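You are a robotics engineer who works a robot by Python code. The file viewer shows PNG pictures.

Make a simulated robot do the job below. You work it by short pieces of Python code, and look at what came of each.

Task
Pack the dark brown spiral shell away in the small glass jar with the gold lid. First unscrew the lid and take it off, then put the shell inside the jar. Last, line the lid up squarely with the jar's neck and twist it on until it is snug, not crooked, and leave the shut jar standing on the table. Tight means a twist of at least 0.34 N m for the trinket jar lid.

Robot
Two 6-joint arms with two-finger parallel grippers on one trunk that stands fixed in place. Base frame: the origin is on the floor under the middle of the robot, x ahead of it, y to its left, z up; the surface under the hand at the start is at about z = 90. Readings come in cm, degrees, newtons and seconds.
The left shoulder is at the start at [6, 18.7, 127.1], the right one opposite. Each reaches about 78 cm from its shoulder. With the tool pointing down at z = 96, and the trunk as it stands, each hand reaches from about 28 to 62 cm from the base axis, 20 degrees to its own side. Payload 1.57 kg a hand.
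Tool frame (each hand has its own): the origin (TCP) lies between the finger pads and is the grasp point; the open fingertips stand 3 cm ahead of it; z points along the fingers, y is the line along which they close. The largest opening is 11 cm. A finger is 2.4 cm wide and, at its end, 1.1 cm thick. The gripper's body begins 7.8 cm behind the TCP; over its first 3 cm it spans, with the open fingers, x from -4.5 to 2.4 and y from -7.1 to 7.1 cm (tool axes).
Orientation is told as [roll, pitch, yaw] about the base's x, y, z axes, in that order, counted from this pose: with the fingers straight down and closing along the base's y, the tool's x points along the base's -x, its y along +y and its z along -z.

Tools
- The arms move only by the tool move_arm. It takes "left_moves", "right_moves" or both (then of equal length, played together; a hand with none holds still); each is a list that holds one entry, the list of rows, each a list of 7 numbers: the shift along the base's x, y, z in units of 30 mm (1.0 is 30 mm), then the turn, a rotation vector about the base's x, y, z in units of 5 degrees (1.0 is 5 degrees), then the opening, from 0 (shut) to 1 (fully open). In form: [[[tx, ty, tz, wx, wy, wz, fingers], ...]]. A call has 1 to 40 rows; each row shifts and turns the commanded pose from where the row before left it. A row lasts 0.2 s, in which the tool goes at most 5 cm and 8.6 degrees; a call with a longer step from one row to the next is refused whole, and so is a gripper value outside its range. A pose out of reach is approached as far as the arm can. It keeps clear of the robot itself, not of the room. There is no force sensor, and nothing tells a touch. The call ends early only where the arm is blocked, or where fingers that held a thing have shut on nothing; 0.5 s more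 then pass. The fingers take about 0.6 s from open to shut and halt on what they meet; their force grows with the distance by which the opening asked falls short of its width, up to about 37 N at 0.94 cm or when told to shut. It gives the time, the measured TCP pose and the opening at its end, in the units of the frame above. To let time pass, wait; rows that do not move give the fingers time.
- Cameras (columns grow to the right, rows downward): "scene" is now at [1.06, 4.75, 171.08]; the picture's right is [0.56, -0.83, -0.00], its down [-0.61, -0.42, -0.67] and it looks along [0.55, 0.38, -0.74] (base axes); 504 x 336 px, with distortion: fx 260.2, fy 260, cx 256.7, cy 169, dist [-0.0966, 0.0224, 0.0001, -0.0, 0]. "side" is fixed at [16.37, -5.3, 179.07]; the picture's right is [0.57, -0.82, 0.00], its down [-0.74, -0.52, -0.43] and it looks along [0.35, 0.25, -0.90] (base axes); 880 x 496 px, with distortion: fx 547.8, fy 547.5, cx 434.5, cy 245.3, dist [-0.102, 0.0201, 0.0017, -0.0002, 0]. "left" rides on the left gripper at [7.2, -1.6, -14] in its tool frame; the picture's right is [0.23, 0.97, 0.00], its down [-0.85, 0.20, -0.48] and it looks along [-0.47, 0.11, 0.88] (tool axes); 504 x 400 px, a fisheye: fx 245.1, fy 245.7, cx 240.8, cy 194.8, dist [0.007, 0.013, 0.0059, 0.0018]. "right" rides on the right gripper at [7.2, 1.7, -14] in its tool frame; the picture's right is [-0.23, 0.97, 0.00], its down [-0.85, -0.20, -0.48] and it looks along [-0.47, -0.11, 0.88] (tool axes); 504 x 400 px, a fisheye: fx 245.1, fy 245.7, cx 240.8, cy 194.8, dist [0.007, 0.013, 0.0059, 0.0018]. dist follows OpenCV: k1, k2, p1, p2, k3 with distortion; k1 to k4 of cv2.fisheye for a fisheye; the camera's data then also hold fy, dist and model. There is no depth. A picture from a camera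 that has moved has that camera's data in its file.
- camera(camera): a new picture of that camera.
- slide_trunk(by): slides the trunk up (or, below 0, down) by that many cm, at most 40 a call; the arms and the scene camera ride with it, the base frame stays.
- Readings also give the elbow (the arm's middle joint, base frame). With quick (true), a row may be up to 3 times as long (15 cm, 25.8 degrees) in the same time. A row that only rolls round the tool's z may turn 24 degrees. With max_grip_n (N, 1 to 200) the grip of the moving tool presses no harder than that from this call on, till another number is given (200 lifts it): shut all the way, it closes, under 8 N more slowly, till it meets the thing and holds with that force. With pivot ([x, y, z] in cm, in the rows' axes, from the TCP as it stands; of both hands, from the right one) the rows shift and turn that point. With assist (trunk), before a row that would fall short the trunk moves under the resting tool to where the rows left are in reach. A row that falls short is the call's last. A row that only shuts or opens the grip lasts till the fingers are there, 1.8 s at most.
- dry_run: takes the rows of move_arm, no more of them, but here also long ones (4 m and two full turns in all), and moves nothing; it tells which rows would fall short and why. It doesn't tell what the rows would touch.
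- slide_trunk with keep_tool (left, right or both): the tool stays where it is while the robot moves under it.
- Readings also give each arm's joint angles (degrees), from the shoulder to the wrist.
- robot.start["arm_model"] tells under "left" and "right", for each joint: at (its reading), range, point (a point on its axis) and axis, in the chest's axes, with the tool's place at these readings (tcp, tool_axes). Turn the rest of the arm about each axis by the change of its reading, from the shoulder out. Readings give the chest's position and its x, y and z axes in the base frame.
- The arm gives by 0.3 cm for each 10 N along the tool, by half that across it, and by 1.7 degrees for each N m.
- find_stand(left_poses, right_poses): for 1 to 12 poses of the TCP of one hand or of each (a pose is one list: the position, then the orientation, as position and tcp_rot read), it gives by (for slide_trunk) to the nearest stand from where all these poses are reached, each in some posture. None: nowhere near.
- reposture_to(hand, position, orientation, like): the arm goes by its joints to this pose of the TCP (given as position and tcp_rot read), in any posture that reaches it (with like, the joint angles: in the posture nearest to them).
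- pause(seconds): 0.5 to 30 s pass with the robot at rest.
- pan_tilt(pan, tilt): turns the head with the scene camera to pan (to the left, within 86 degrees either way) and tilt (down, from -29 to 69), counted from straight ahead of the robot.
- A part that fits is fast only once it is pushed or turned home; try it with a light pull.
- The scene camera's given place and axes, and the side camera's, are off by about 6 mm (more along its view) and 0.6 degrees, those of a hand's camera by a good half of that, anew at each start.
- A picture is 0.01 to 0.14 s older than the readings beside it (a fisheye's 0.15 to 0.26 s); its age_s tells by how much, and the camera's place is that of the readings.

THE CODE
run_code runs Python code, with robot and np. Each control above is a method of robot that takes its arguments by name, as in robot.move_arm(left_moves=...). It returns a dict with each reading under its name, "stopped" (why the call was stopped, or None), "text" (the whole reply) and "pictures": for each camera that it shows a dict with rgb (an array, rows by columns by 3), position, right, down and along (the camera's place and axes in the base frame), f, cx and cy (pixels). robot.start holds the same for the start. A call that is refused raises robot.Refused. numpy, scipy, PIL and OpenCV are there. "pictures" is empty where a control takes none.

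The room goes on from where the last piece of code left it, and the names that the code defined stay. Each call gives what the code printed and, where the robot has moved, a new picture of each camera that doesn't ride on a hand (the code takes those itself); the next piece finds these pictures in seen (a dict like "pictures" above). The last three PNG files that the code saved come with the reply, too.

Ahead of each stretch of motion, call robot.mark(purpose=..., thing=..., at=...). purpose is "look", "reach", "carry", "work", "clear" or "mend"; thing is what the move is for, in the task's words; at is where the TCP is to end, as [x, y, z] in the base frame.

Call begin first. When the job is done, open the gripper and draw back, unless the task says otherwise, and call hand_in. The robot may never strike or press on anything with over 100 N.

Request:
begin()

```text
The code runs in /workdir/runs/start0.
time: 0.0
left_position: [40.67, 23.56, 129.45]
left_tcp_rot: [0.0, 0.1, 0.0]
left_finger_gap: 11.0
left_joint angles: [7.8, 12.6, 0.0, 85.8, 0.0, 81.5, -7.8]
left_elbow: [15.28, 19.63, 154.06]
right_position: [46.09, -8.31, 120.38]
right_tcp_rot: [-0.1, 0.2, 0.0]
right_finger_gap: 11.02
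right_joint angles: [-14.5, 28.7, 0.0, 81.9, 0.0, 69.3, 14.5]
right_elbow: [22.03, -14.5, 150.5]
trunk travel left (down, up): [-79.9, 19.1]
chest position: [0.17, 0.11, 127.12]
chest axes: [[1.0, -0.0002, -0.0013], [0.0002, 1.0, -0.0004], [0.0013, 0.0004, 1.0]]
head pan, tilt: [34.4, 47.8]
at 0 s; pictures: scene, side
```

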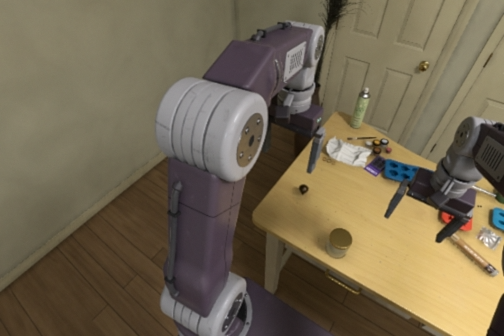

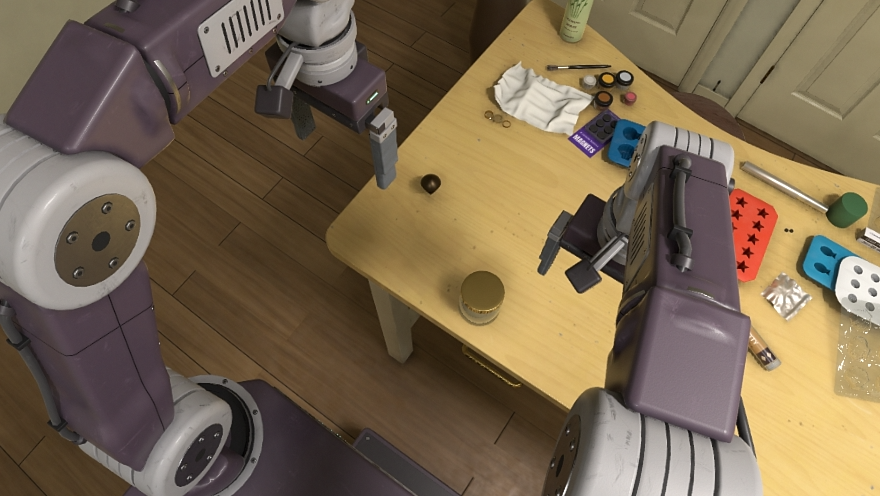

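```python
from PIL import Image
import cv2
print(robot.start.keys())
print(robot.start['arm_model'])
pics={}
for c in ['scene','side','left','right']:
    r=robot.camera(camera=c)
    pics[c]=r['pictures'][c]
    print(c,{k:v for k,v in pics[c].items() if k!='rgb'})
def save(im,name,scale=1,box=None):
    I=Image.fromarray(np.asarray(im).astype(np.uint8))
    if box: I=I.crop(box)
    I=I.resize((int(I.width*scale),int(I.height*scale)),Image.BICUBIC)
    I.save(name)
save(pics['side']['rgb'],'a.png',5,(380,150,560,350))
save(pics['left']['rgb'],'b.png',2)
save(pics['right']['rgb'],'c.png',2)
```

```text
dict_keys(['stopped', 'text', 'time', 'left_position', 'left_tcp_rot', 'left_finger_gap', 'left_joint angles', 'left_elbow', 'right_position', 'right_tcp_rot', 'right_finger_gap', 'right_joint angles', 'right_elbow', 'trunk travel left (down, up)', 'chest position', 'chest axes', 'head pan, tilt', 'pictures', 'arm_model'])
{'left': {'at': [7.77, 12.61, 0.0, 85.83, 0.01, 81.54, -7.8], 'range': [[-129.0, 129.0], [-18.0, 155.0], [0.0, 0.0], [2.0, 147.0], [-164.0, 164.0], [-55.0, 115.0], [-172.0, 172.0]], 'point': [[5.85, 18.69, -9.95], [5.84, 18.68, 0.05], [7.68, 18.93, 8.42], [15.21, 19.95, 27.21], [23.58, 21.09, 29.35], [40.33, 23.38, 26.86], [40.34, 23.38, 19.86]], 'axis': [[-0.0013, -0.0004, 1.0], [-0.1351, 0.9908, 0.0003], [0.0, 0.0, 0.0], [-0.1351, 0.9908, 0.0003], [-0.9803, -0.1337, 0.1455], [-0.1352, 0.9908, 0.0002], [-0.0016, -0.0004, 1.0]], 'slides': [False, False, False, False, False, False, False], 'tcp': [40.37, 23.39, 2.56], 'tool_axes': [[-1.0, 0.0006, -0.0016], [0.0006, 1.0, 0.0004], [0.0016, 0.0004, -1.0]]}, 'right': {'at': [-14.51, 28.73, 0.0, 81.93, -0.01, 69.33, 14.53], 'range': [[-129.0, 129.0], [-18.0, 155.0], [0.0, 0.0], [2.0, 147.0], [-164.0, 164.0],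 [-55.0, 115.0], [-172.0, 172.0]], 'point': [[5.85, -18.79, -9.97], [5.84, -18.79, 0.03], [9.82, -17.76, 7.55], [21.94, -14.63, 23.5], [30.36, -12.45, 23.8], [45.85, -8.44, 17.79], [45.86, -8.43, 10.79]], 'axis': [[0.0013, 0.0004, -1.0], [-0.2506, 0.9681, 0.0001], [0.0, 0.0, 0.0], [-0.2506, 0.9681, 0.0001], [0.9063, 0.2347, -0.3516], [-0.2507, 0.9681, 0.0], [0.0014, 0.0003, -1.0]], 'slides': [False, False, False, False, False, False, False], 'tcp': [45.89, -8.43, -6.51], 'tool_axes': [[-1.0, 0.0002, -0.0014], [0.0002, 1.0, 0.0003], [0.0014, 0.0003, -1.0]]}}
scene {'position': array([  1.06,   4.75, 171.08]), 'right': array([ 5.643e-01, -8.256e-01, -4.000e-04]), 'down': array([-0.6128, -0.4186, -0.6703]), 'along': array([ 0.5532,  0.3785, -0.7421]), 'f': 260.2, 'cx': 256.7, 'cy': 169.0, 'fy': 260.0, 'dist': array([-0.0966,  0.0224,  0.0001, -0.    ,  0.    ]), 'model': 'radial', 'age_s': 0.118}
side {'position': array([ 16.37,  -5.3 , 179.07]), 'right': array([ 0.5744, -0.8186,  0.    ]), 'down': array([-0.7382, -0.518 , -0.4322]), 'along': array([ 0.3538,  0.2482, -0.9018]), 'f': 547.8, 'cx': 434.5, 'cy': 245.3, 'fy': 547.5, 'dist': array([-0.102 ,  0.0201,  0.0017, -0.0002,  0.    ]), 'model': 'radial', 'age_s': 0.129}
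left {'position': array([ 33.49,  21.92, 143.55]), 'right': array([-2.255e-01,  9.742e-01,  1.000e-04]), 'down': array([0.8561, 0.1981, 0.4772]), 'along': array([ 0.4649,  0.1077, -0.8788]), 'f': 245.1, 'cx': 240.8, 'cy': 194.8, 'fy': 245.7, 'dist': array([0.007 , 0.013 , 0.0059, 0.0018]), 'model': 'fisheye', 'age_s': 0.196}
right {'position': array([ 38.95,  -6.77, 134.42]), 'right': array([ 2.258e-01,  9.741e-01, -5.000e-04]), 'down': array([ 0.8564, -0.1982,  0.4768]), 'along': array([ 0.4644, -0.1081, -0.879 ]), 'f': 245.1, 'cx': 240.8, 'cy': 194.8, 'fy': 245.7, 'dist': array([0.007 , 0.013 , 0.0059, 0.0018]), 'model': 'fisheye', 'age_s': 0.155}
at 0 s; pictures: a.png, b.png, c.png
```

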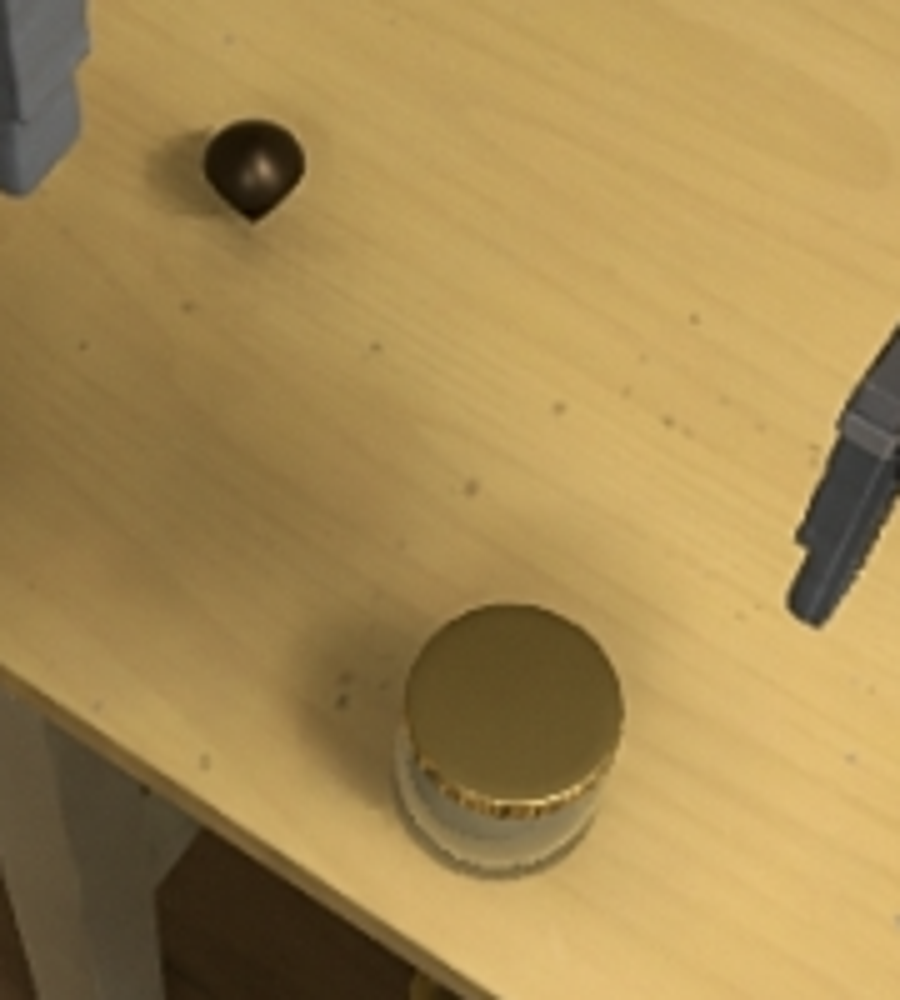

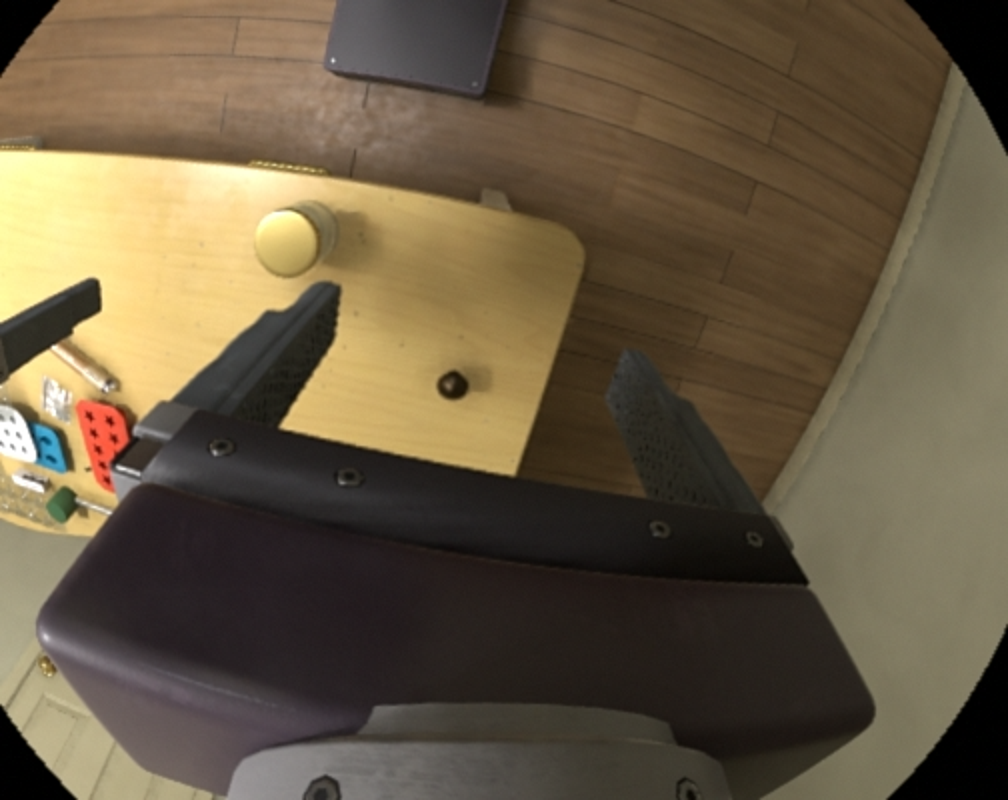

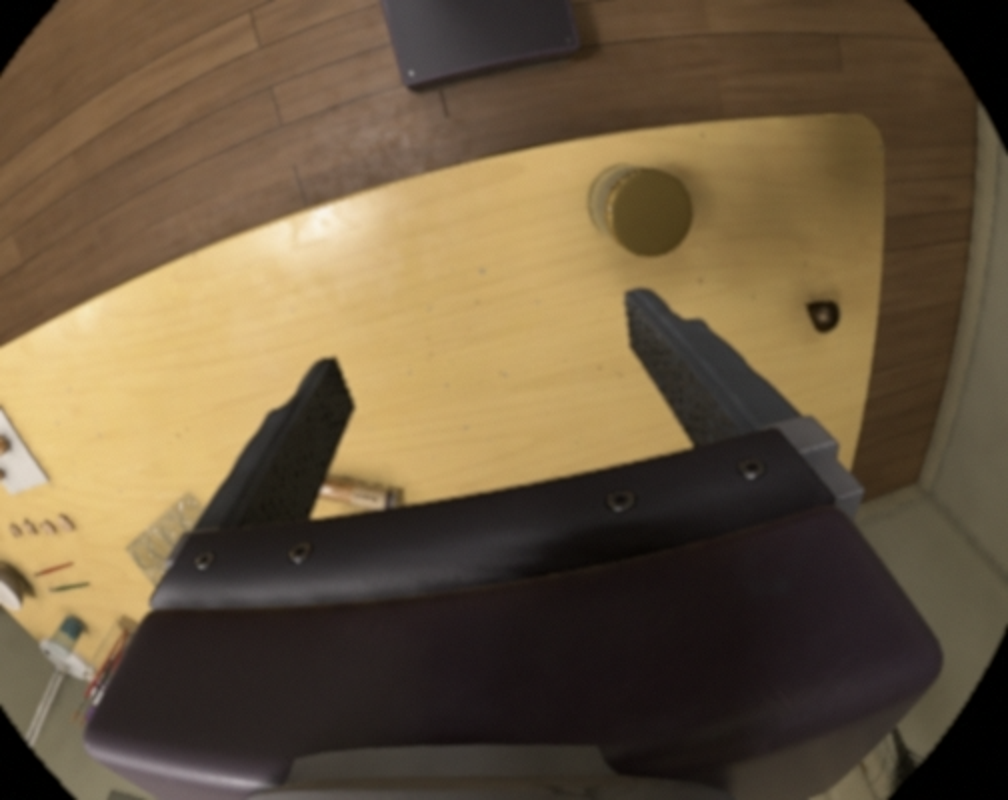

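```python
def Kd(p):
    return np.array([[p['f'],0,p['cx']],[0,p.get('fy',p['f']),p['cy']],[0,0,1.]]), np.array(p['dist'],float)
def Rc(p):
    R=np.array([p['right'],p['down'],p['along']],float).T
    u,s,vt=np.linalg.svd(R); return u@vt
def ray(p,uv):
    K,d=Kd(p); pt=np.array(uv,float).reshape(-1,1,2)
    n=(cv2.fisheye.undistortPoints(pt,K,d) if p['model']=='fisheye' else cv2.undistortPoints(pt,K,d)).reshape(-1,2)
    v=np.c_[n,np.ones(len(n))]@Rc(p).T
    v/=np.linalg.norm(v,axis=1)[:,None]
    return v[0] if np.ndim(uv)==1 else v
def proj(p,X):
    K,d=Kd(p); X2=np.array(X,float).reshape(-1,3)
    c=((X2-p['position'])@Rc(p)).reshape(-1,1,3)
    o=(cv2.fisheye.projectPoints(c,np.zeros(3),np.zeros(3),K,d)[0] if p['model']=='fisheye' else cv2.projectPoints(c,np.zeros(3),np.zeros(3),K,d)[0]).reshape(-1,2)
    return o[0] if np.ndim(X)==1 else o
def onz(p,uv,z):
    v=ray(p,uv); o=np.array(p['position'])
    return o+v*((z-o[2])/v[...,2])[...,None]
def tri(obs):
    A=np.zeros((3,3));b=np.zeros(3)
    for p,uv in obs:
        v=ray(p,uv);M=np.eye(3)-np.outer(v,v);A+=M;b+=M@p['position']
    X=np.linalg.solve(A,b)
    return X,[np.round(proj(p,X)-uv,1) for p,uv in obs]
def crop(p,box,scale,name=None,pts=None,grid=10):
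    im=p['rgb'] if isinstance(p,dict) else p
    I=Image.fromarray(im.astype(np.uint8)).crop(box)
    I=np.array(I.resize((I.width*scale,I.height*scale),Image.BICUBIC))
    if grid:
        for u in range((box[0]//grid+1)*grid,box[2],grid):
            x=int((u-box[0]+.5)*scale); cv2.line(I,(x,0),(x,8),(0,255,255),1); cv2.putText(I,str(u),(x-12,20),0,0.35,(0,255,255),1)
        for v in range((box[1]//grid+1)*grid,box[3],grid):
            y=int((v-box[1]+.5)*scale); cv2.line(I,(0,y),(8,y),(0,255,255),1); cv2.putText(I,str(v),(10,y+4),0,0.35,(0,255,255),1)
    if pts is not None:
        for col,P in pts:
            for u,v in np.reshape(P,(-1,2)):
                cv2.circle(I,(int((u-box[0]+.5)*scale),int((v-box[1]+.5)*scale)),1,col,-1)
    if name: Image.fromarray(I).save(name)
    return I
P0=pics
lid=[(pics['side'],(482.3,290.2)),(pics['left'],(143,120.7)),(pics['right'],(325.2,105.5)),(pics['scene'],(340.5,238))]
print(tri(lid)); print(tri(lid[1:3]))
sh=[(pics['side'],(430.4,182.5)),(pics['left'],(226,192.3)),(pics['right'],(411.5,157.7)),(pics['scene'],(303.5,189))]
print(tri(sh)); print(tri(sh[1:3]))
a=crop(pics['left'],(115,90,185,150),8);b=crop(pics['right'],(285,75,355,135),8)
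c=crop(pics['scene'],(315,220,365,263),11);d=crop(pics['side'],(447,267,517,327),8)
Image.fromarray(np.vstack([np.hstack([a,b]),np.hstack([cv2.resize(c,(560,480)),d])])).save('a.png')
a=crop(pics['left'],(210,176,242,208),14);b=crop(pics['right'],(395,141,427,173),14)
c=crop(pics['scene'],(288,173,320,205),14);d=crop(pics['side'],(414,167,446,199),14)
Image.fromarray(np.vstack([np.hstack([a,b]),np.hstack([c,d])])).save('b.png')
```

```text
(array([45.98492068,  5.1227196 , 98.31579241]), [array([6.2, 3.7]), array([-0.9,  0.8]), array([ 3.2, -0.9]), array([-2.5, -0.7])])
(array([46.16904829,  4.90017294, 97.26077195]), [array([-0. ,  0.4]), array([-0.2, -0.5])])
(array([59.65108405, 24.57932803, 94.3569492 ]), [array([6.3, 3.2]), array([0.2, 0.1]), array([ 2.2, -0.2]), array([-2. , -0.7])])
(array([60.00662876, 24.56206992, 93.62666949]), [array([ 0. , -0.1]), array([0. , 0.1])])
at 0 s; pictures: a.png, b.png
```

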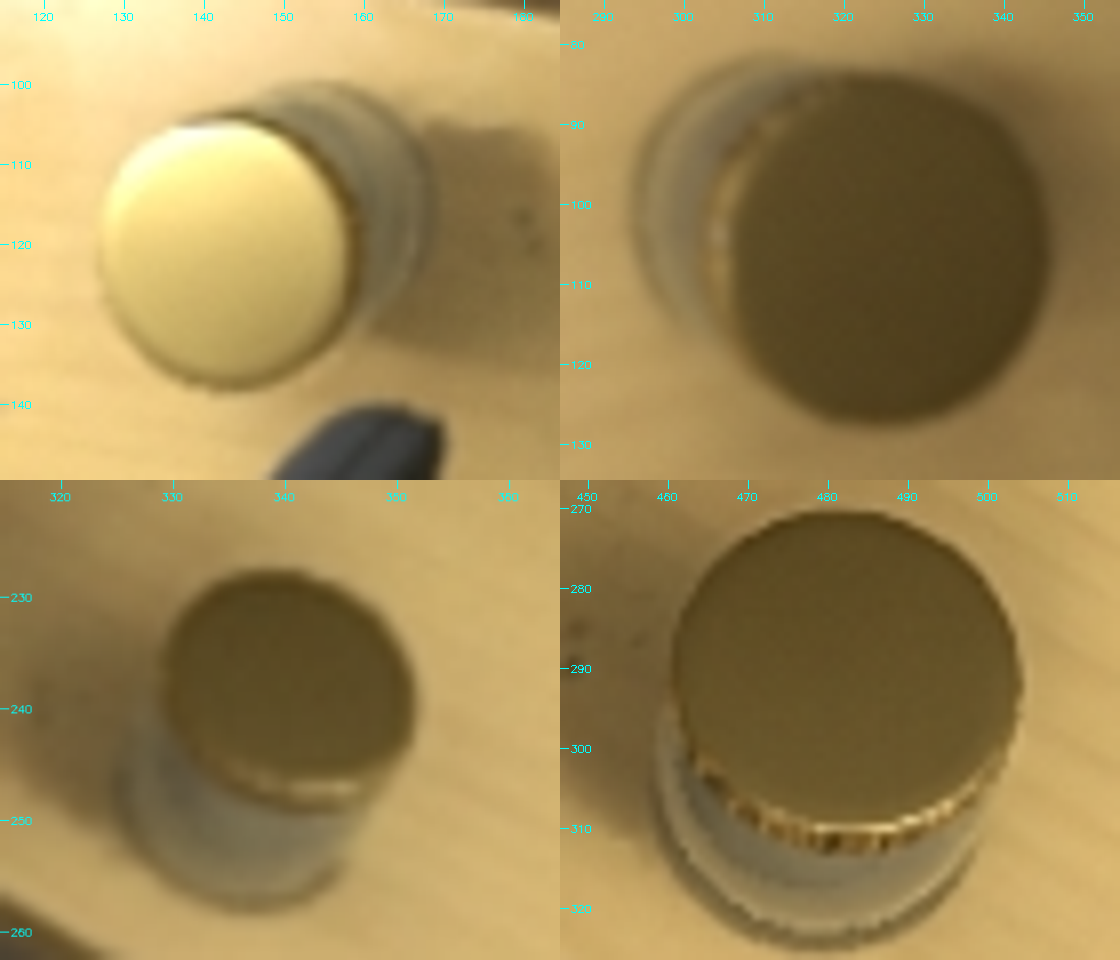

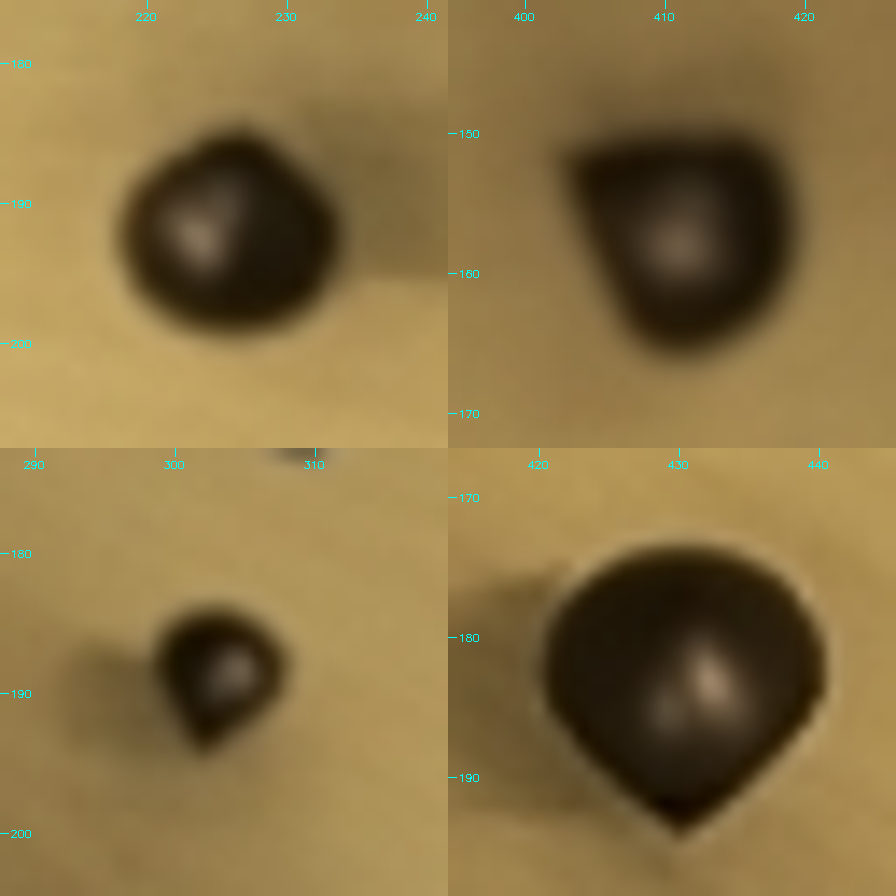

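```python
def rect(p,z,xr=(35,72),yr=(-15,38),s=12):
    xs=np.arange(xr[1],xr[0],-1/s); ys=np.arange(yr[1],yr[0],-1/s)
    X,Y=np.meshgrid(xs,ys,indexing='ij')
    uv=proj(p,np.c_[X.ravel(),Y.ravel(),np.full(X.size,z)]).reshape(*X.shape,2).astype(np.float32)
    I=cv2.remap(p['rgb'].astype(np.uint8),uv[...,0],uv[...,1],cv2.INTER_CUBIC)
    for x in range(int(xr[0])//5*5+5,int(xr[1]),5): cv2.putText(I,'-'+str(x),(0,int((xr[1]-x)*s)+4),0,.4,(0,255,255),1)
    for y in range(int(yr[0])//5*5+5,int(yr[1]),5): cv2.putText(I,'|'+str(y),(int((yr[1]-y)*s)-2,10),0,.4,(0,255,255),1)
    return I
def avgpic(c,n=6):
    L=[robot.camera(camera=c)['pictures'][c] for i in range(n)]
    p=dict(L[-1]); p['rgb']=np.mean([l['rgb'].astype(float) for l in L],0); return p
P0={c:avgpic(c) for c in ['scene','side','left','right']}
Image.fromarray(np.vstack([np.hstack([rect(P0['left'],90),rect(P0['right'],90)]),np.hstack([rect(P0['scene'],90),rect(P0['side'],90)])])).save('a.png')
save(P0['side']['rgb'],'b.png',2)
save(P0['scene']['rgb'],'c.png',3)
```

```text
at 0 s; pictures: a.png, b.png, c.png
```

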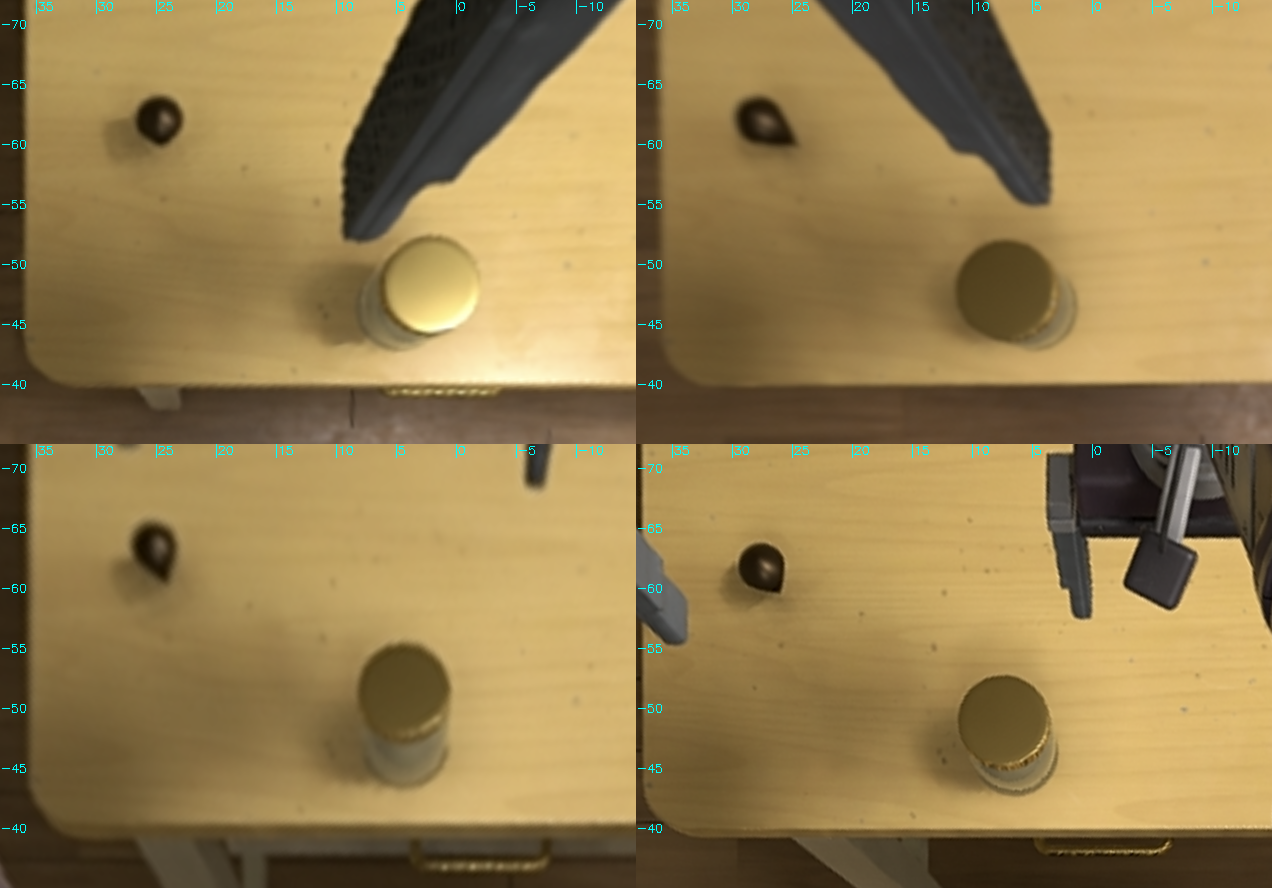

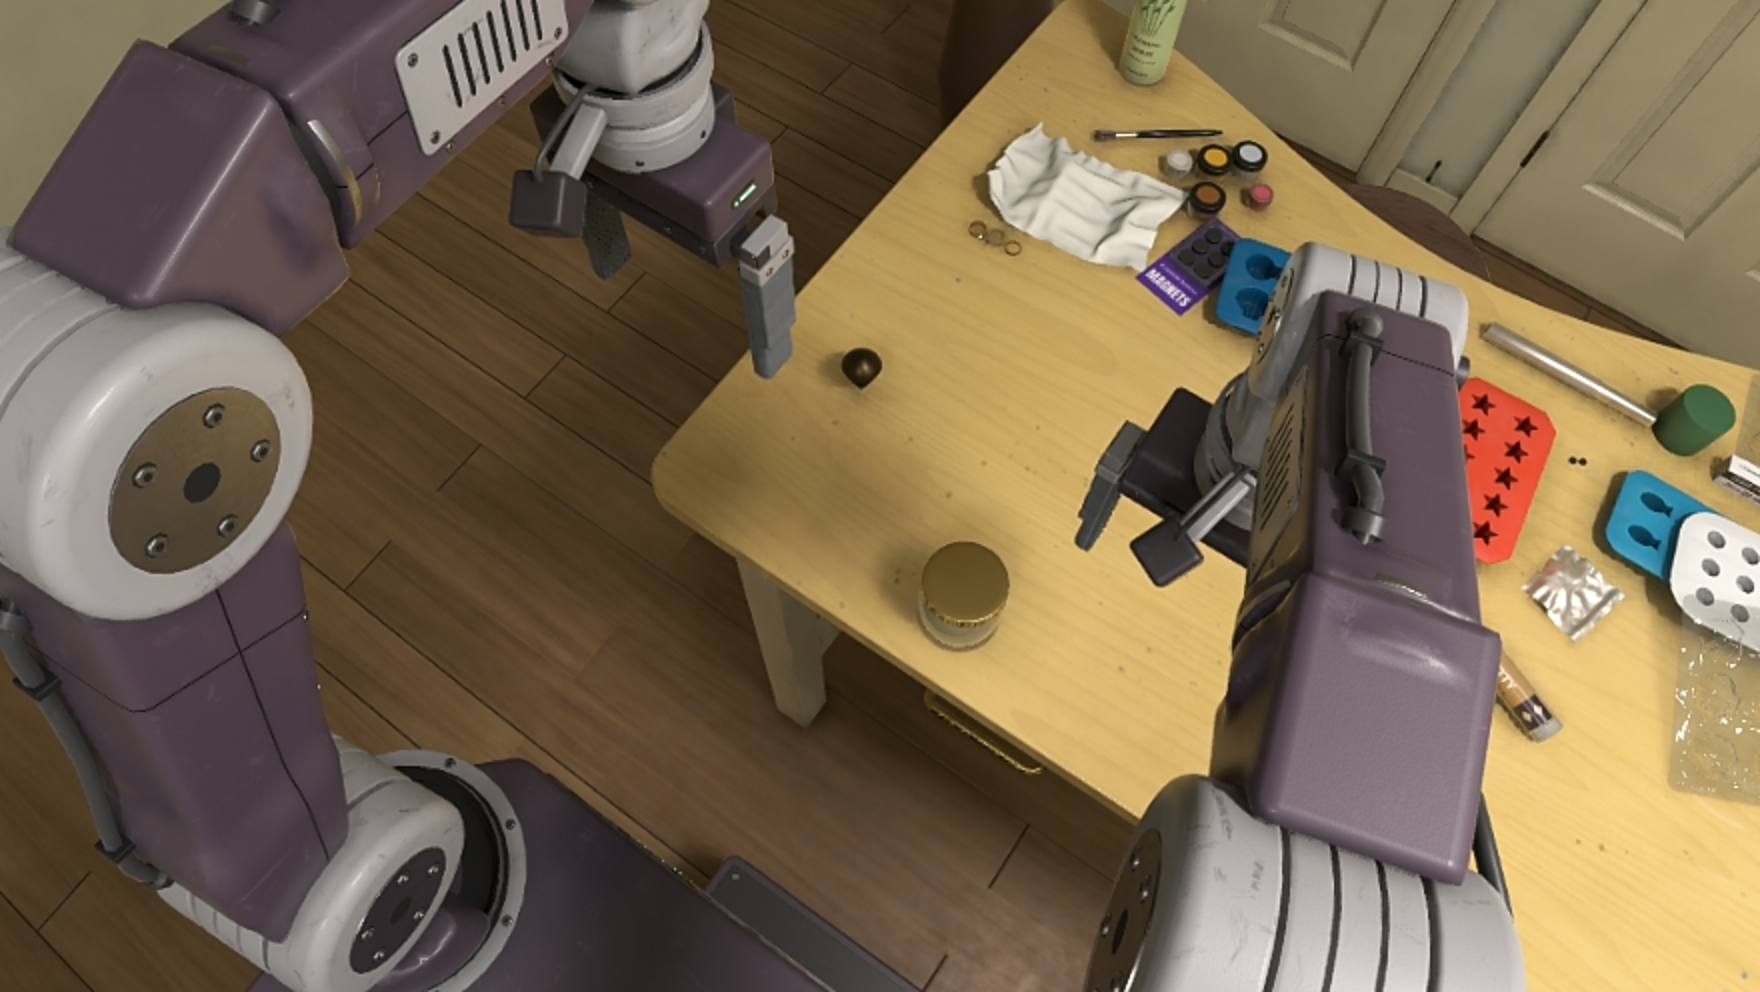

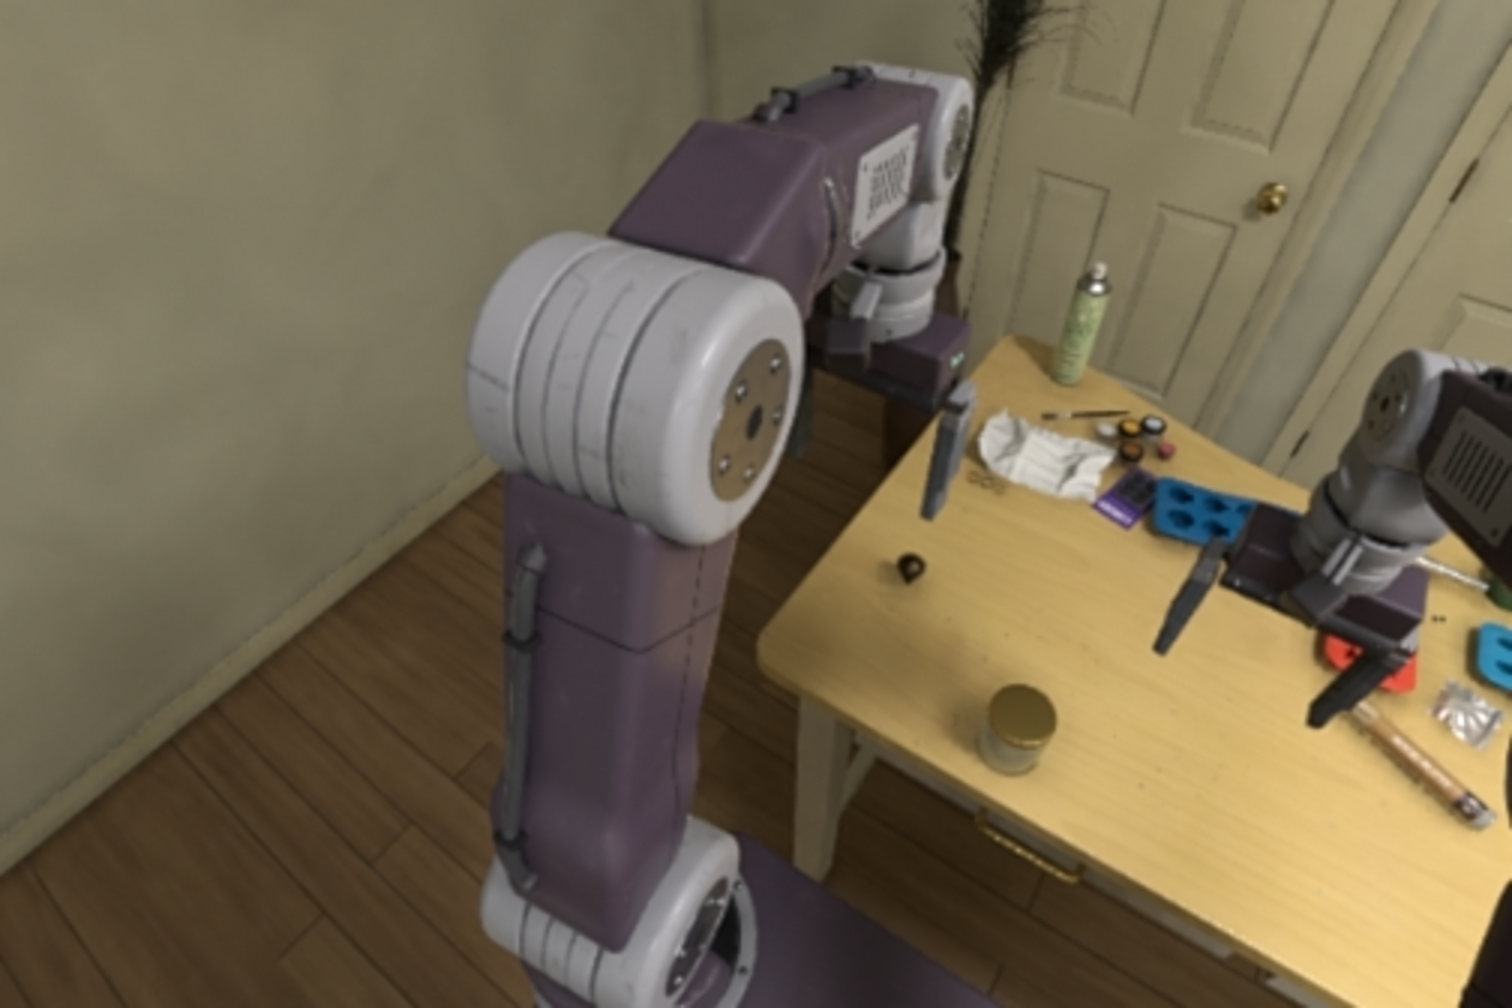

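```python
from scipy.spatial.transform import Rotation as Rot
from scipy.optimize import least_squares
from scipy.ndimage import map_coordinates, gaussian_filter
AM=robot.start['arm_model']
CH0=np.array(robot.start['chest position']); CA0=np.array(robot.start['chest axes']).T
R0=np.diag([-1.,1,-1])
def rpy2R(r): return Rot.from_euler('xyz',r,degrees=True).as_matrix()@R0
def R2rpy(R): return Rot.from_matrix(R@R0.T).as_euler('xyz',degrees=True)
def fk(h,q,dz=0,pts=False):
    m=AM[h]; R=np.eye(3); t=np.zeros(3); P=[]
    for i in range(7):
        a=np.array(m['axis'][i]); p=np.array(m['point'][i]); P.append(R@p+t)
        if np.linalg.norm(a)<.5: continue
        Ri=Rot.from_rotvec(a/np.linalg.norm(a)*np.radians(q[i]-m['at'][i])).as_matrix()
        t=t+R@(p-Ri@p); R=R@Ri
    c=CH0+[0,0,dz]
    pos=CA0@(R@np.array(m['tcp'])+t)+c; Rt=CA0@R@np.array(m['tool_axes']).T
    if pts: return pos,Rt,np.array(P)@CA0.T+c
    return pos,Rt
IDX=[0,1,3,4,5,6]
def ik(h,pos,R,q0,dz=0):
    rg=np.array(AM[h]['range'])[IDX]
    def full(x):
        q=np.zeros(7);q[IDX]=x;return q
    def f(x):
        p,Rt=fk(h,full(x),dz); return np.r_[p-pos,Rot.from_matrix(Rt@R.T).as_rotvec()*20]
    s=least_squares(f,np.clip(np.array(q0,float)[IDX],rg[:,0]+.01,rg[:,1]-.01),bounds=(rg[:,0],rg[:,1]),max_nfev=60)
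    return full(s.x),np.linalg.norm(s.fun)
print(fk('left',AM['left']['at']),fk('right',AM['right']['at']))
def circ(c,r,n=60):
    a=np.linspace(0,2*np.pi,n,endpoint=False); return np.c_[c[0]+r*np.cos(a),c[1]+r*np.sin(a),np.full(n,c[2])]
def ov(p,off=(0,0)):
    return [((255,0,0),proj(p,circ((46.17,4.9,97.3),3.4))+off),((0,255,0),proj(p,circ((46.17,4.9,96.1),3.4))+off),((0,0,255),proj(p,circ((46.17,4.9,90),3.4))+off)]
a=crop(P0['left'],(115,90,185,150),8,pts=ov(P0['left']));b=crop(P0['right'],(285,75,355,135),8,pts=ov(P0['right']))
o1=np.array([340.5,237.5])-proj(P0['scene'],[46.17,4.9,97.3]);o2=np.array([482.3,290.2])-proj(P0['side'],[46.17,4.9,97.3])
c=crop(P0['scene'],(315,220,365,263),11,pts=ov(P0['scene'],o1));d=crop(P0['side'],(447,267,517,327),8,pts=ov(P0['side'],o2))
Image.fromarray(np.vstack([np.hstack([a,b]),np.hstack([cv2.resize(c,(560,480)),d])])).save('a.png')
J=np.array([46.17,4.9,93.0])
for dz in [0,-8,-15]:
  for head in [30,45,60,75,90]:
    for tilt in [10,20,30,40]:
        R=rpy2R([0,-(90-tilt),head]); pos=J-R[:,2]*1.0
        q,e=ik('right',pos,R,[-10,40,0,120,30,10,0],dz)
        print(dz,head,tilt,np.round(q[IDX]),round(e,2))
```

```text
(array([ 40.548006,  23.49295 , 129.618163]), array([[-1.00000196e+00,  8.00520000e-04,  3.00080000e-04],
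       [ 7.99360000e-04,  1.00000004e+00, -3.20000000e-07],
       [-3.00240000e-04, -7.80000000e-07, -1.00000224e+00]])) (array([ 46.049851,  -8.331782, 120.553715]), array([[-1.00000178e+00,  4.00390000e-04,  1.00060000e-04],
       [ 3.99440000e-04,  1.00000008e+00, -1.00280000e-04],
       [-1.00080000e-04, -1.00260000e-04, -1.00000194e+00]]))
0 30 10 [-31.  69. 113.   1. -55.  -0.] 10.37
0 30 20 [-31.  68. 115.   1. -55.  -0.] 7.16
0 30 30 [-31.  68. 118.   1. -55.   0.] 3.92
0 30 40 [-31.  67. 120.   1. -55.   0.] 0.68
0 45 10 [-15.  72. 108. -38. -55.   3.] 9.64
0 45 20 [-16.  70. 111. -33. -55.   1.] 6.48
0 45 30 [-18.  69. 115. -28. -55.  -1.] 3.33
0 45 40 [-20.  68. 118. -23. -55.  -3.] 0.18
0 60 10 [ -8.  75. 100. -60. -55.   7.] 8.43
0 60 20 [ -9.  74. 104. -57. -55.   4.] 5.18
0 60 30 [-10.  72. 108. -52. -55.   1.] 1.98
0 60 40 [-13.  69. 111. -47. -50.   0.] 0.0
0 75 10 [ -6.  77.  94. -75. -55.  11.] 7.86
0 75 20 [ -5.  76.  95. -76. -55.  10.] 4.43
0 75 30 [ -5.  75.  97. -75. -55.   9.] 0.99
0 75 40 [ -8.  71. 100. -75. -47.  12.] 0.0
0 90 10 [ -5.  78.  88. -88. -55.  15.] 8.45
0 90 20 [ -5.  77.  88. -91. -55.  16.] 5.1
0 90 30 [ -4.  77.  86. -95. -55.  20.] 1.84
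0 90 40 [  -6.   74.   85. -101.  -51.   27.] 0.0
-8 30 10 [-31.  53. 126.   1. -55.  -0.] 9.14
-8 30 20 [-31.  53. 128.   1. -55.  -0.] 5.9
-8 30 30 [-31.  53. 129.   1. -55.   0.] 2.65
-8 30 40 [-31.  51. 130.   1. -51.   0.] 0.0
-8 45 10 [-16.  55. 122. -35. -55.   4.] 8.63
-8 45 20 [-17.  55. 124. -32. -55.   2.] 5.41
-8 45 30 [-18.  54. 127. -28. -55.   0.] 2.19
-8 45 40 [-20.  52. 127. -25. -49.   1.] 0.0
-8 60 10 [ -8.  59. 114. -59. -55.   8.] 7.76
-8 60 20 [ -9.  58. 117. -57. -55.   6.] 4.44
-8 60 30 [-10.  57. 120. -53. -55.   3.] 1.15
-8 60 40 [-13.  53. 120. -52. -45.   7.] 0.0
-8 75 10 [ -6.  61. 107. -75. -55.  13.] 7.52
-8 75 20 [ -5.  61. 107. -76. -55.  13.] 4.08
-8 75 30 [ -5.  61. 108. -77. -55.  13.] 0.64
-8 75 40 [ -8.  56. 109. -81. -46.  20.] 0.0
-8 90 10 [ -5.  63. 100. -88. -55.  18.] 8.41
-8 90 20 [ -5.  62.  99. -92. -55.  20.] 5.13
-8 90 30 [ -5.  62.  97. -97. -55.  24.] 1.98
-8 90 40 [  -6.   60.   94. -105.  -52.   33.] 0.0
-15 30 10 [-31.  40. 135.   1. -55.  -0.] 7.45
-15 30 20 [-31.  40. 136.   1. -55.  -0.] 4.2
-15 30 30 [-31.  40. 137.   1. -55.  -0.] 0.95
-15 30 40 [-31.  36. 134.   1. -40.  -0.] 0.0
-15 45 10 [-17.  42. 131. -33. -55.   5.] 7.14
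-15 45 20 [-17.  42. 133. -31. -55.   4.] 3.88
-15 45 30 [-18.  42. 134. -28. -55.   2.] 0.62
-15 45 40 [-20.  37. 131. -30. -39.   8.] 0.0
-15 60 10 [ -9.  45. 123. -58. -55.  11.] 6.69
-15 60 20 [ -9.  45. 125. -57. -55.  10.] 3.33
-15 60 30 [ -9.  45. 127. -55. -55.   8.] 0.0
-15 60 40 [-13.  39. 124. -62. -40.  20.] 0.0
-15 75 10 [ -6.  48. 115. -76. -55.  18.] 6.96
-15 75 20 [ -5.  48. 115. -78. -55.  19.] 3.58
-15 75 30 [ -4.  48. 114. -82. -55.  21.] 0.22
-15 75 40 [  -8.   43.  112.   90.   45. -147.] 0.0
-15 90 10 [ -6.  50. 108. -89. -55.  23.] 8.35
-15 90 20 [ -5.  50. 106. -93. -55.  25.] 5.22
-15 90 30 [  -2.   54.   97.   76.   63. -147.] 0.0
-15 90 40 [  -6.   49.   98.   69.   55. -138.] 0.0
at 0 s; pictures: a.png
```

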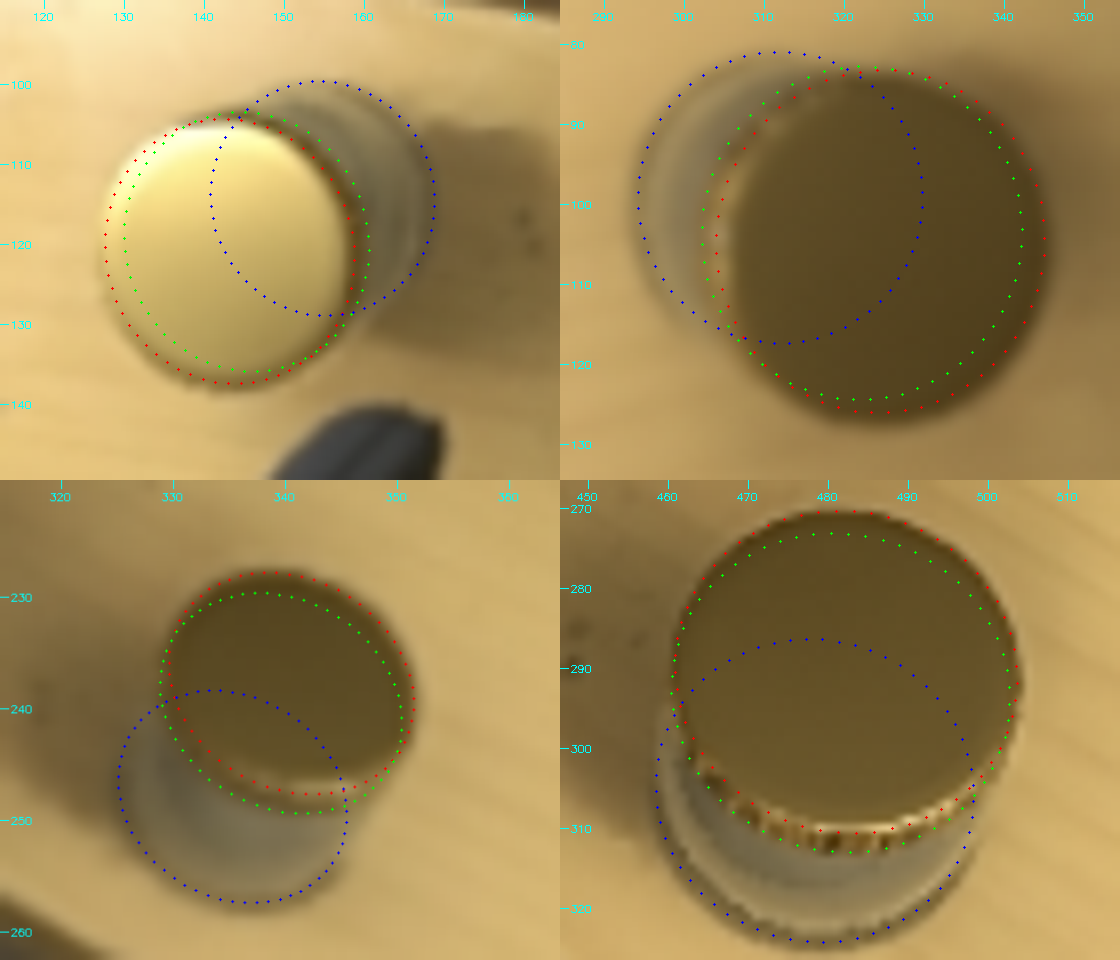

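```python
J=np.array([46.17,4.9,92.8])
for head in [50,60,70,80]:
    R=rpy2R([0,72,head-180]); 
    for back in [1,8]:
        pos=J-R[:,2]*back
        q,e=ik('right',pos,R,[-10,60,0,100,100,70,10],0)
        print(head,back,np.round(q[IDX]),round(e,2),np.round(fk('right',q,pts=True)[2][[3,5]],1).tolist())
ST={'r':robot.start}
CMD={h:[np.array(robot.start[h+'_position'],float),R0.copy(),1.0] for h in ['left','right']}
def ease(n,a=0.3):
    t=(np.arange(n*20)+.5)/(n*20); v=np.minimum(1,np.minimum(t,1-t)/a); v=np.sin(v*np.pi/2)
    s=np.cumsum(v)/v.sum(); return s[19::20]
def rows_of(h,path):
    p,R,g=CMD[h]; rows=[]
    for p2,R2,g2 in path:
        rows.append([*((np.array(p2)-p)/3),*(Rot.from_matrix(R2@R.T).as_rotvec(degrees=True)/5),float(np.clip(g2,0,1))]); p,R=np.array(p2),R2
    return [[float(x) for x in r] for r in rows]
def show(r):
    for h in ['left','right']:
        e=Rot.from_matrix(rpy2R(r[h+'_tcp_rot'])@CMD[h][1].T).as_rotvec(degrees=True)
        print(h,r[h+'_position'],r[h+'_tcp_rot'],'gap',r[h+'_finger_gap'],'q',r[h+'_joint angles'],'dp',np.round(r[h+'_position']-CMD[h][0],2),'dr',np.round(e,2))
    print('t',r['time'],'stopped',r['stopped'],'chest',r['chest position'])
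LOG=[]
def go(left=None,right=None,dry=False,quiet=False,**kw):
    a={}
    if left: a['left_moves']=[rows_of('left',left)]
    if right: a['right_moves']=[rows_of('right',right)]
    if dry:
        for k,v in a.items():
            v=np.array(v[0]); print(k,len(v),'max step',np.linalg.norm(v[:,:3],axis=1).max()*3,np.linalg.norm(v[:,3:6],axis=1).max()*5)
        print(robot.dry_run(**a)['text']); return
    r=robot.move_arm(**a,**kw)
    if left: CMD['left']=[np.array(left[-1][0],float),left[-1][1],left[-1][2]]
    if right: CMD['right']=[np.array(right[-1][0],float),right[-1][1],right[-1][2]]
    ST['r']=r; LOG.append(({h:list(CMD[h]) for h in CMD},{k:v for k,v in r.items() if k!='pictures'}))
    if not quiet or r['stopped']: show(r)
    return r
def line(h,p2,R2=None,g2=None,n=8,start=None,a=.3):
    p,R,g=start or CMD[h]; R2=R if R2 is None else R2; g2=g if g2 is None else g2
    w=Rot.from_matrix(R2@R.T).as_rotvec()
    return [(p+(np.array(p2)-p)*s,Rot.from_rotvec(w*s).as_matrix()@R,g+(g2-g)*s) for s in ease(n,a)]
RH=rpy2R([0,72,65-180]); pre=J-RH[:,2]*8.5
q0=np.array(AM['right']['at']); q1,e=ik('right',pre,RH,[-10,60,0,100,100,70,10],0)
N=30; pr=[]
d0=CMD['right'][0]-fk('right',q0)[0]
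for s in ease(N,.2):
    p,R=fk('right',q0+(q1-q0)*s); pr.append((p+d0*(1-s),Rot.from_matrix(R).as_matrix(),1.0))
pl=[]
p0=CMD['left'][0]; p1=np.array([46.17,4.9,105.])
for s in ease(N,.2):
    c=np.array([45,14,112.]); p=(1-s)**2*p0+2*s*(1-s)*c+s*s*p1
    pl.append((p,rpy2R([0,0,-182*s]),1.0))
for a,b in zip(pl[::2],pr[::2]): print(np.round(a[0],1),np.round(b[0],1),np.round(R2rpy(b[1])))
go(pl,pr,dry=True)
```

```text
50 1 [-12.  86. 109. 144.  84. -10.] 0.0 [[34.1, -12.8, 125.7], [30.7, -13.5, 100.6]]
50 8 [ -0.  84. 123. 133.  90. -20.] 0.0 [[34.8, -18.6, 126.7], [26.4, -18.6, 102.8]]
60 1 [ -6.  86. 103. 128.  77.  -7.] 0.0 [[34.6, -15.9, 126.0], [34.1, -15.9, 100.6]]
60 8 [  7.  82. 114. 117.  79. -15.] 0.0 [[34.6, -22.2, 127.9], [30.8, -21.7, 102.8]]
70 1 [ -2.  86.  94. 112.  72.  -0.] 0.0 [[34.7, -17.8, 125.8], [37.9, -17.7, 100.6]]
70 8 [ 10.  81. 103. 101.  73.  -5.] 0.0 [[34.3, -23.7, 128.1], [35.7, -24.0, 102.8]]
80 1 [ 0. 88. 83. 97. 71. 10.] 0.0 [[34.7, -18.8, 124.9], [42.0, -18.8, 100.6]]
80 8 [11. 83. 89. 87. 72.  8.] 0.0 [[34.3, -24.1, 127.2], [40.8, -25.3, 102.8]]
[ 40.7  23.5 129.3] [ 45.9  -8.2 120.1] [ 0.  1. -0.]
[ 41.   22.7 127.9] [ 44.8  -7.5 118.3] [ 3.  5. -2.]
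[ 41.6  21.5 125.7] [ 43.   -6.1 115.6] [ 8. 12. -4.]
[ 42.2  20.  123.3] [ 41.   -4.5 113.1] [14. 20. -7.]
[ 42.7  18.5 120.9] [ 39.4  -2.8 111.2] [ 20.  28. -10.]
[ 43.3  17.  118.7] [ 38.2  -1.2 109.6] [ 25.  35. -13.]
[ 43.8  15.6 116.6] [ 37.6   0.2 108.4] [ 30.  42. -17.]
[ 44.2  14.1 114.6] [ 37.6   1.4 107.3] [ 35.  49. -22.]
[ 44.6  12.7 112.8] [ 38.    2.1 106.2] [ 38.  55. -27.]
[ 45.   11.2 111.1] [ 38.8   2.5 105. ] [ 40.  61. -35.]
[ 45.3   9.8 109.5] [ 39.9   2.3 103.5] [ 38.  67. -45.]
[ 45.6   8.3 108. ] [ 41.    1.5 101.6] [ 32.  71. -61.]
[ 45.9   6.9 106.7] [42.   0.2 99.3] [ 20.  73. -82.]
[ 46.1   5.7 105.6] [42.6 -1.3 97. ] [   8.   73. -102.]
[ 46.2   5.  105.1] [42.7 -2.3 95.6] [   1.   72. -114.]
left_moves 30 max step 1.4726385542285723 7.098424623511278
right_moves 30 max step 1.8592396970613696 5.36928872639953
every row is in reach
at 0 s; pictures: scene, side
```

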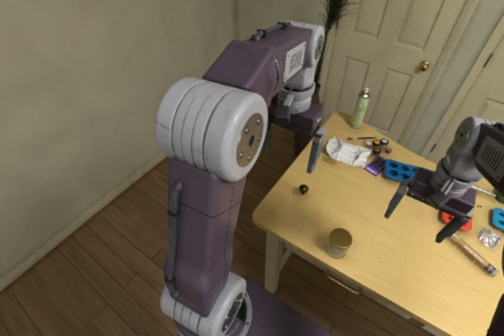

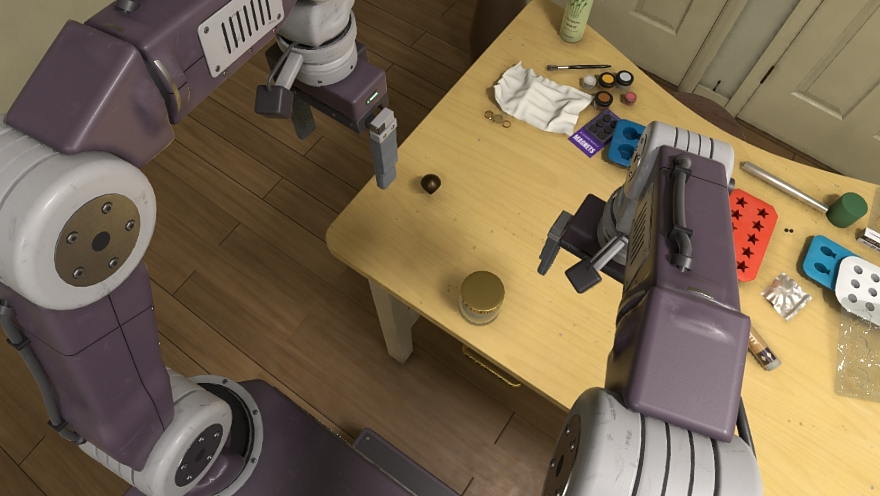

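```python
from scipy.spatial import cKDTree
def boxpts(lo,hi,d=.6):
    g=[np.linspace(l,h,max(2,int((h-l)/d)+1)) for l,h in zip(lo,hi)]
    P=np.array(np.meshgrid(*g)).reshape(3,-1).T
    return P[np.any(np.isclose(P,lo)|np.isclose(P,hi),axis=1)]
def handpts(h,p,R,g):
    w=5.5*g; sy=-1.6 if h=='left' else 1.7
    P=[boxpts((-1.2,w,0),(1.2,w+1.1,3),.3),boxpts((-1.2,-w-1.1,0),(1.2,-w,3),.3),boxpts((-1.5,w,-7.8),(1.5,w+1.6,0),.3),boxpts((-1.5,-w-1.6,-7.8),(1.5,-w,0),.3),
       boxpts((-4.5,-7.1,-13),(2.4,7.1,-7.8)),boxpts((-3.8,-3.8,-28),(3.8,3.8,-13)),boxpts((5,sy-2,-17),(9.6,sy+2,-13))]
    return np.vstack(P)@R.T+p
def clear(a,b):
    A=handpts('left',*a);B=handpts('right',*b)
    return cKDTree(A).query(B)[0].min(),A[:,2].min(),B[:,2].min()
def jard(P,c=(46.17,4.9),r=3.5,top=97.3):
    return np.hypot(np.maximum(0,np.linalg.norm(P[:,:2]-c,axis=1)-r),np.maximum(0,P[:,2]-top)).min()
N=27
pr=line('right',pre,RH,n=N,a=.2)
pl=[]
for s in ease(N,.2):
    c=np.array([45,14,114.]); p=(1-s)**2*p0+2*s*(1-s)*c+s*s*p1
    pl.append((p,rpy2R([0,0,-182*s]),1.0))
q=q0
for a,b in zip(pl,pr):
    q,e=ik('right',b[0],b[1],q)
    print(np.round(q[IDX]),round(e,2),np.round(clear(a,b),1),round(jard(handpts('right',*b)),1))
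go(pl,pr,dry=True)
hold=(J-RH[:,2]*1,RH,7/11)
print([ (y,round(clear((np.array([46.17,4.9,99.1]),rpy2R([0,0,y]),7/11),hold)[0],1)) for y in range(-180,180,15)],clear(pl[-1],hold))
```

```text
[-14.  29.  82.   1.  69.  15.] 0.0 [ 17.6 126.3 117.2] 20.2
[-14.  30.  82.   2.  69.  15.] 0.0 [ 17.3 125.7 116.5] 19.9
[-13.  31.  82.   5.  68.  16.] 0.0 [ 16.7 124.8 115.6] 19.3
[-11.  32.  83.   8.  68.  17.] 0.0 [ 16.  123.7 114.4] 18.7
[-10.  33.  84.  11.  67.  17.] 0.0 [ 15.6 122.5 113. ] 17.9
[-8. 34. 85. 15. 66. 18.] 0.0 [ 15.4 121.2 111.7] 17.0
[-6. 36. 86. 19. 64. 18.] 0.0 [ 15.5 120.  110.3] 16.1
[-5. 37. 88. 24. 63. 18.] 0.0 [ 14.9 118.8 109. ] 15.2
[-3. 38. 90. 28. 62. 18.] 0.0 [ 14.7 117.6 107.8] 14.3
[-2. 40. 91. 32. 61. 17.] 0.0 [ 14.9 116.5 106.6] 13.4
[-0. 41. 93. 37. 59. 16.] 0.0 [ 15.3 115.3 105.4] 12.5
[ 1. 43. 95. 42. 58. 15.] 0.0 [ 15.2 114.2 104.3] 11.6
[ 3. 45. 97. 47. 58. 13.] 0.0 [ 13.7 113.1 103.2] 10.6
[ 4. 47. 99. 52. 57. 11.] 0.0 [ 12.2 112.1 102.2] 9.7
[  5.  49. 100.  58.  57.   8.] 0.0 [ 10.7 111.1 101.2] 8.8
[  6.  51. 102.  63.  57.   6.] 0.0 [  9.3 110.  100.2] 7.8
[  7.  54. 104.  69.  57.   3.] 0.0 [  8.1 109.1  99.3] 7.0
[  8.  57. 105.  74.  58.   1.] 0.0 [  7.1 108.1  98.5] 6.1
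[  9.  60. 107.  79.  59.  -2.] 0.0 [  6.3 107.2  97.7] 5.3
[ 10.  63. 108.  85.  61.  -4.] 0.0 [  5.9 106.2  96.9] 4.7
[ 10.  66. 109.  90.  63.  -6.] 0.0 [  5.7 105.3  96.1] 4.2
[ 10.  70. 109.  95.  65.  -8.] 0.0 [  5.7 104.5  95.4] 3.8
[ 11.  73. 110.  99.  68.  -9.] 0.0 [  5.7 103.7  94.7] 3.6
[ 10.  76. 110. 103.  71. -10.] 0.0 [  5.7 103.   94.2] 3.6
[ 10.  79. 110. 106.  73. -11.] 0.0 [  5.7 102.4  93.7] 3.7
[ 10.  81. 110. 108.  75. -11.] 0.0 [  5.8 102.1  93.5] 3.8
[ 10.  81. 110. 108.  75. -11.] 0.0 [  5.8 102.   93.4] 3.8
left_moves 27 max step 1.534346738344695 7.8871345349707624
right_moves 27 max step 1.1203956943122395 5.567344460758469
every row is in reach
[(-180, np.float64(0.7)), (-165, np.float64(0.7)), (-150, np.float64(0.6)), (-135, np.float64(0.8)), (-120, np.float64(1.1)), (-105, np.float64(1.0)), (-90, np.float64(0.7)), (-75, np.float64(0.7)), (-60, np.float64(0.7)), (-45, np.float64(0.9)), (-30, np.float64(1.9)), (-15, np.float64(1.6)), (0, np.float64(0.7)), (15, np.float64(0.7)), (30, np.float64(0.6)), (45, np.float64(0.8)), (60, np.float64(1.1)), (75, np.float64(1.0)), (90, np.float64(0.7)), (105, np.float64(0.7)), (120, np.float64(0.7)), (135, np.float64(0.9)), (150, np.float64(1.9)), (165, np.float64(1.6))] (np.float64(3.241568559453934), np.float64(102.0), np.float64(91.04069819169591))
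at 0 s; pictures: scene, side
```

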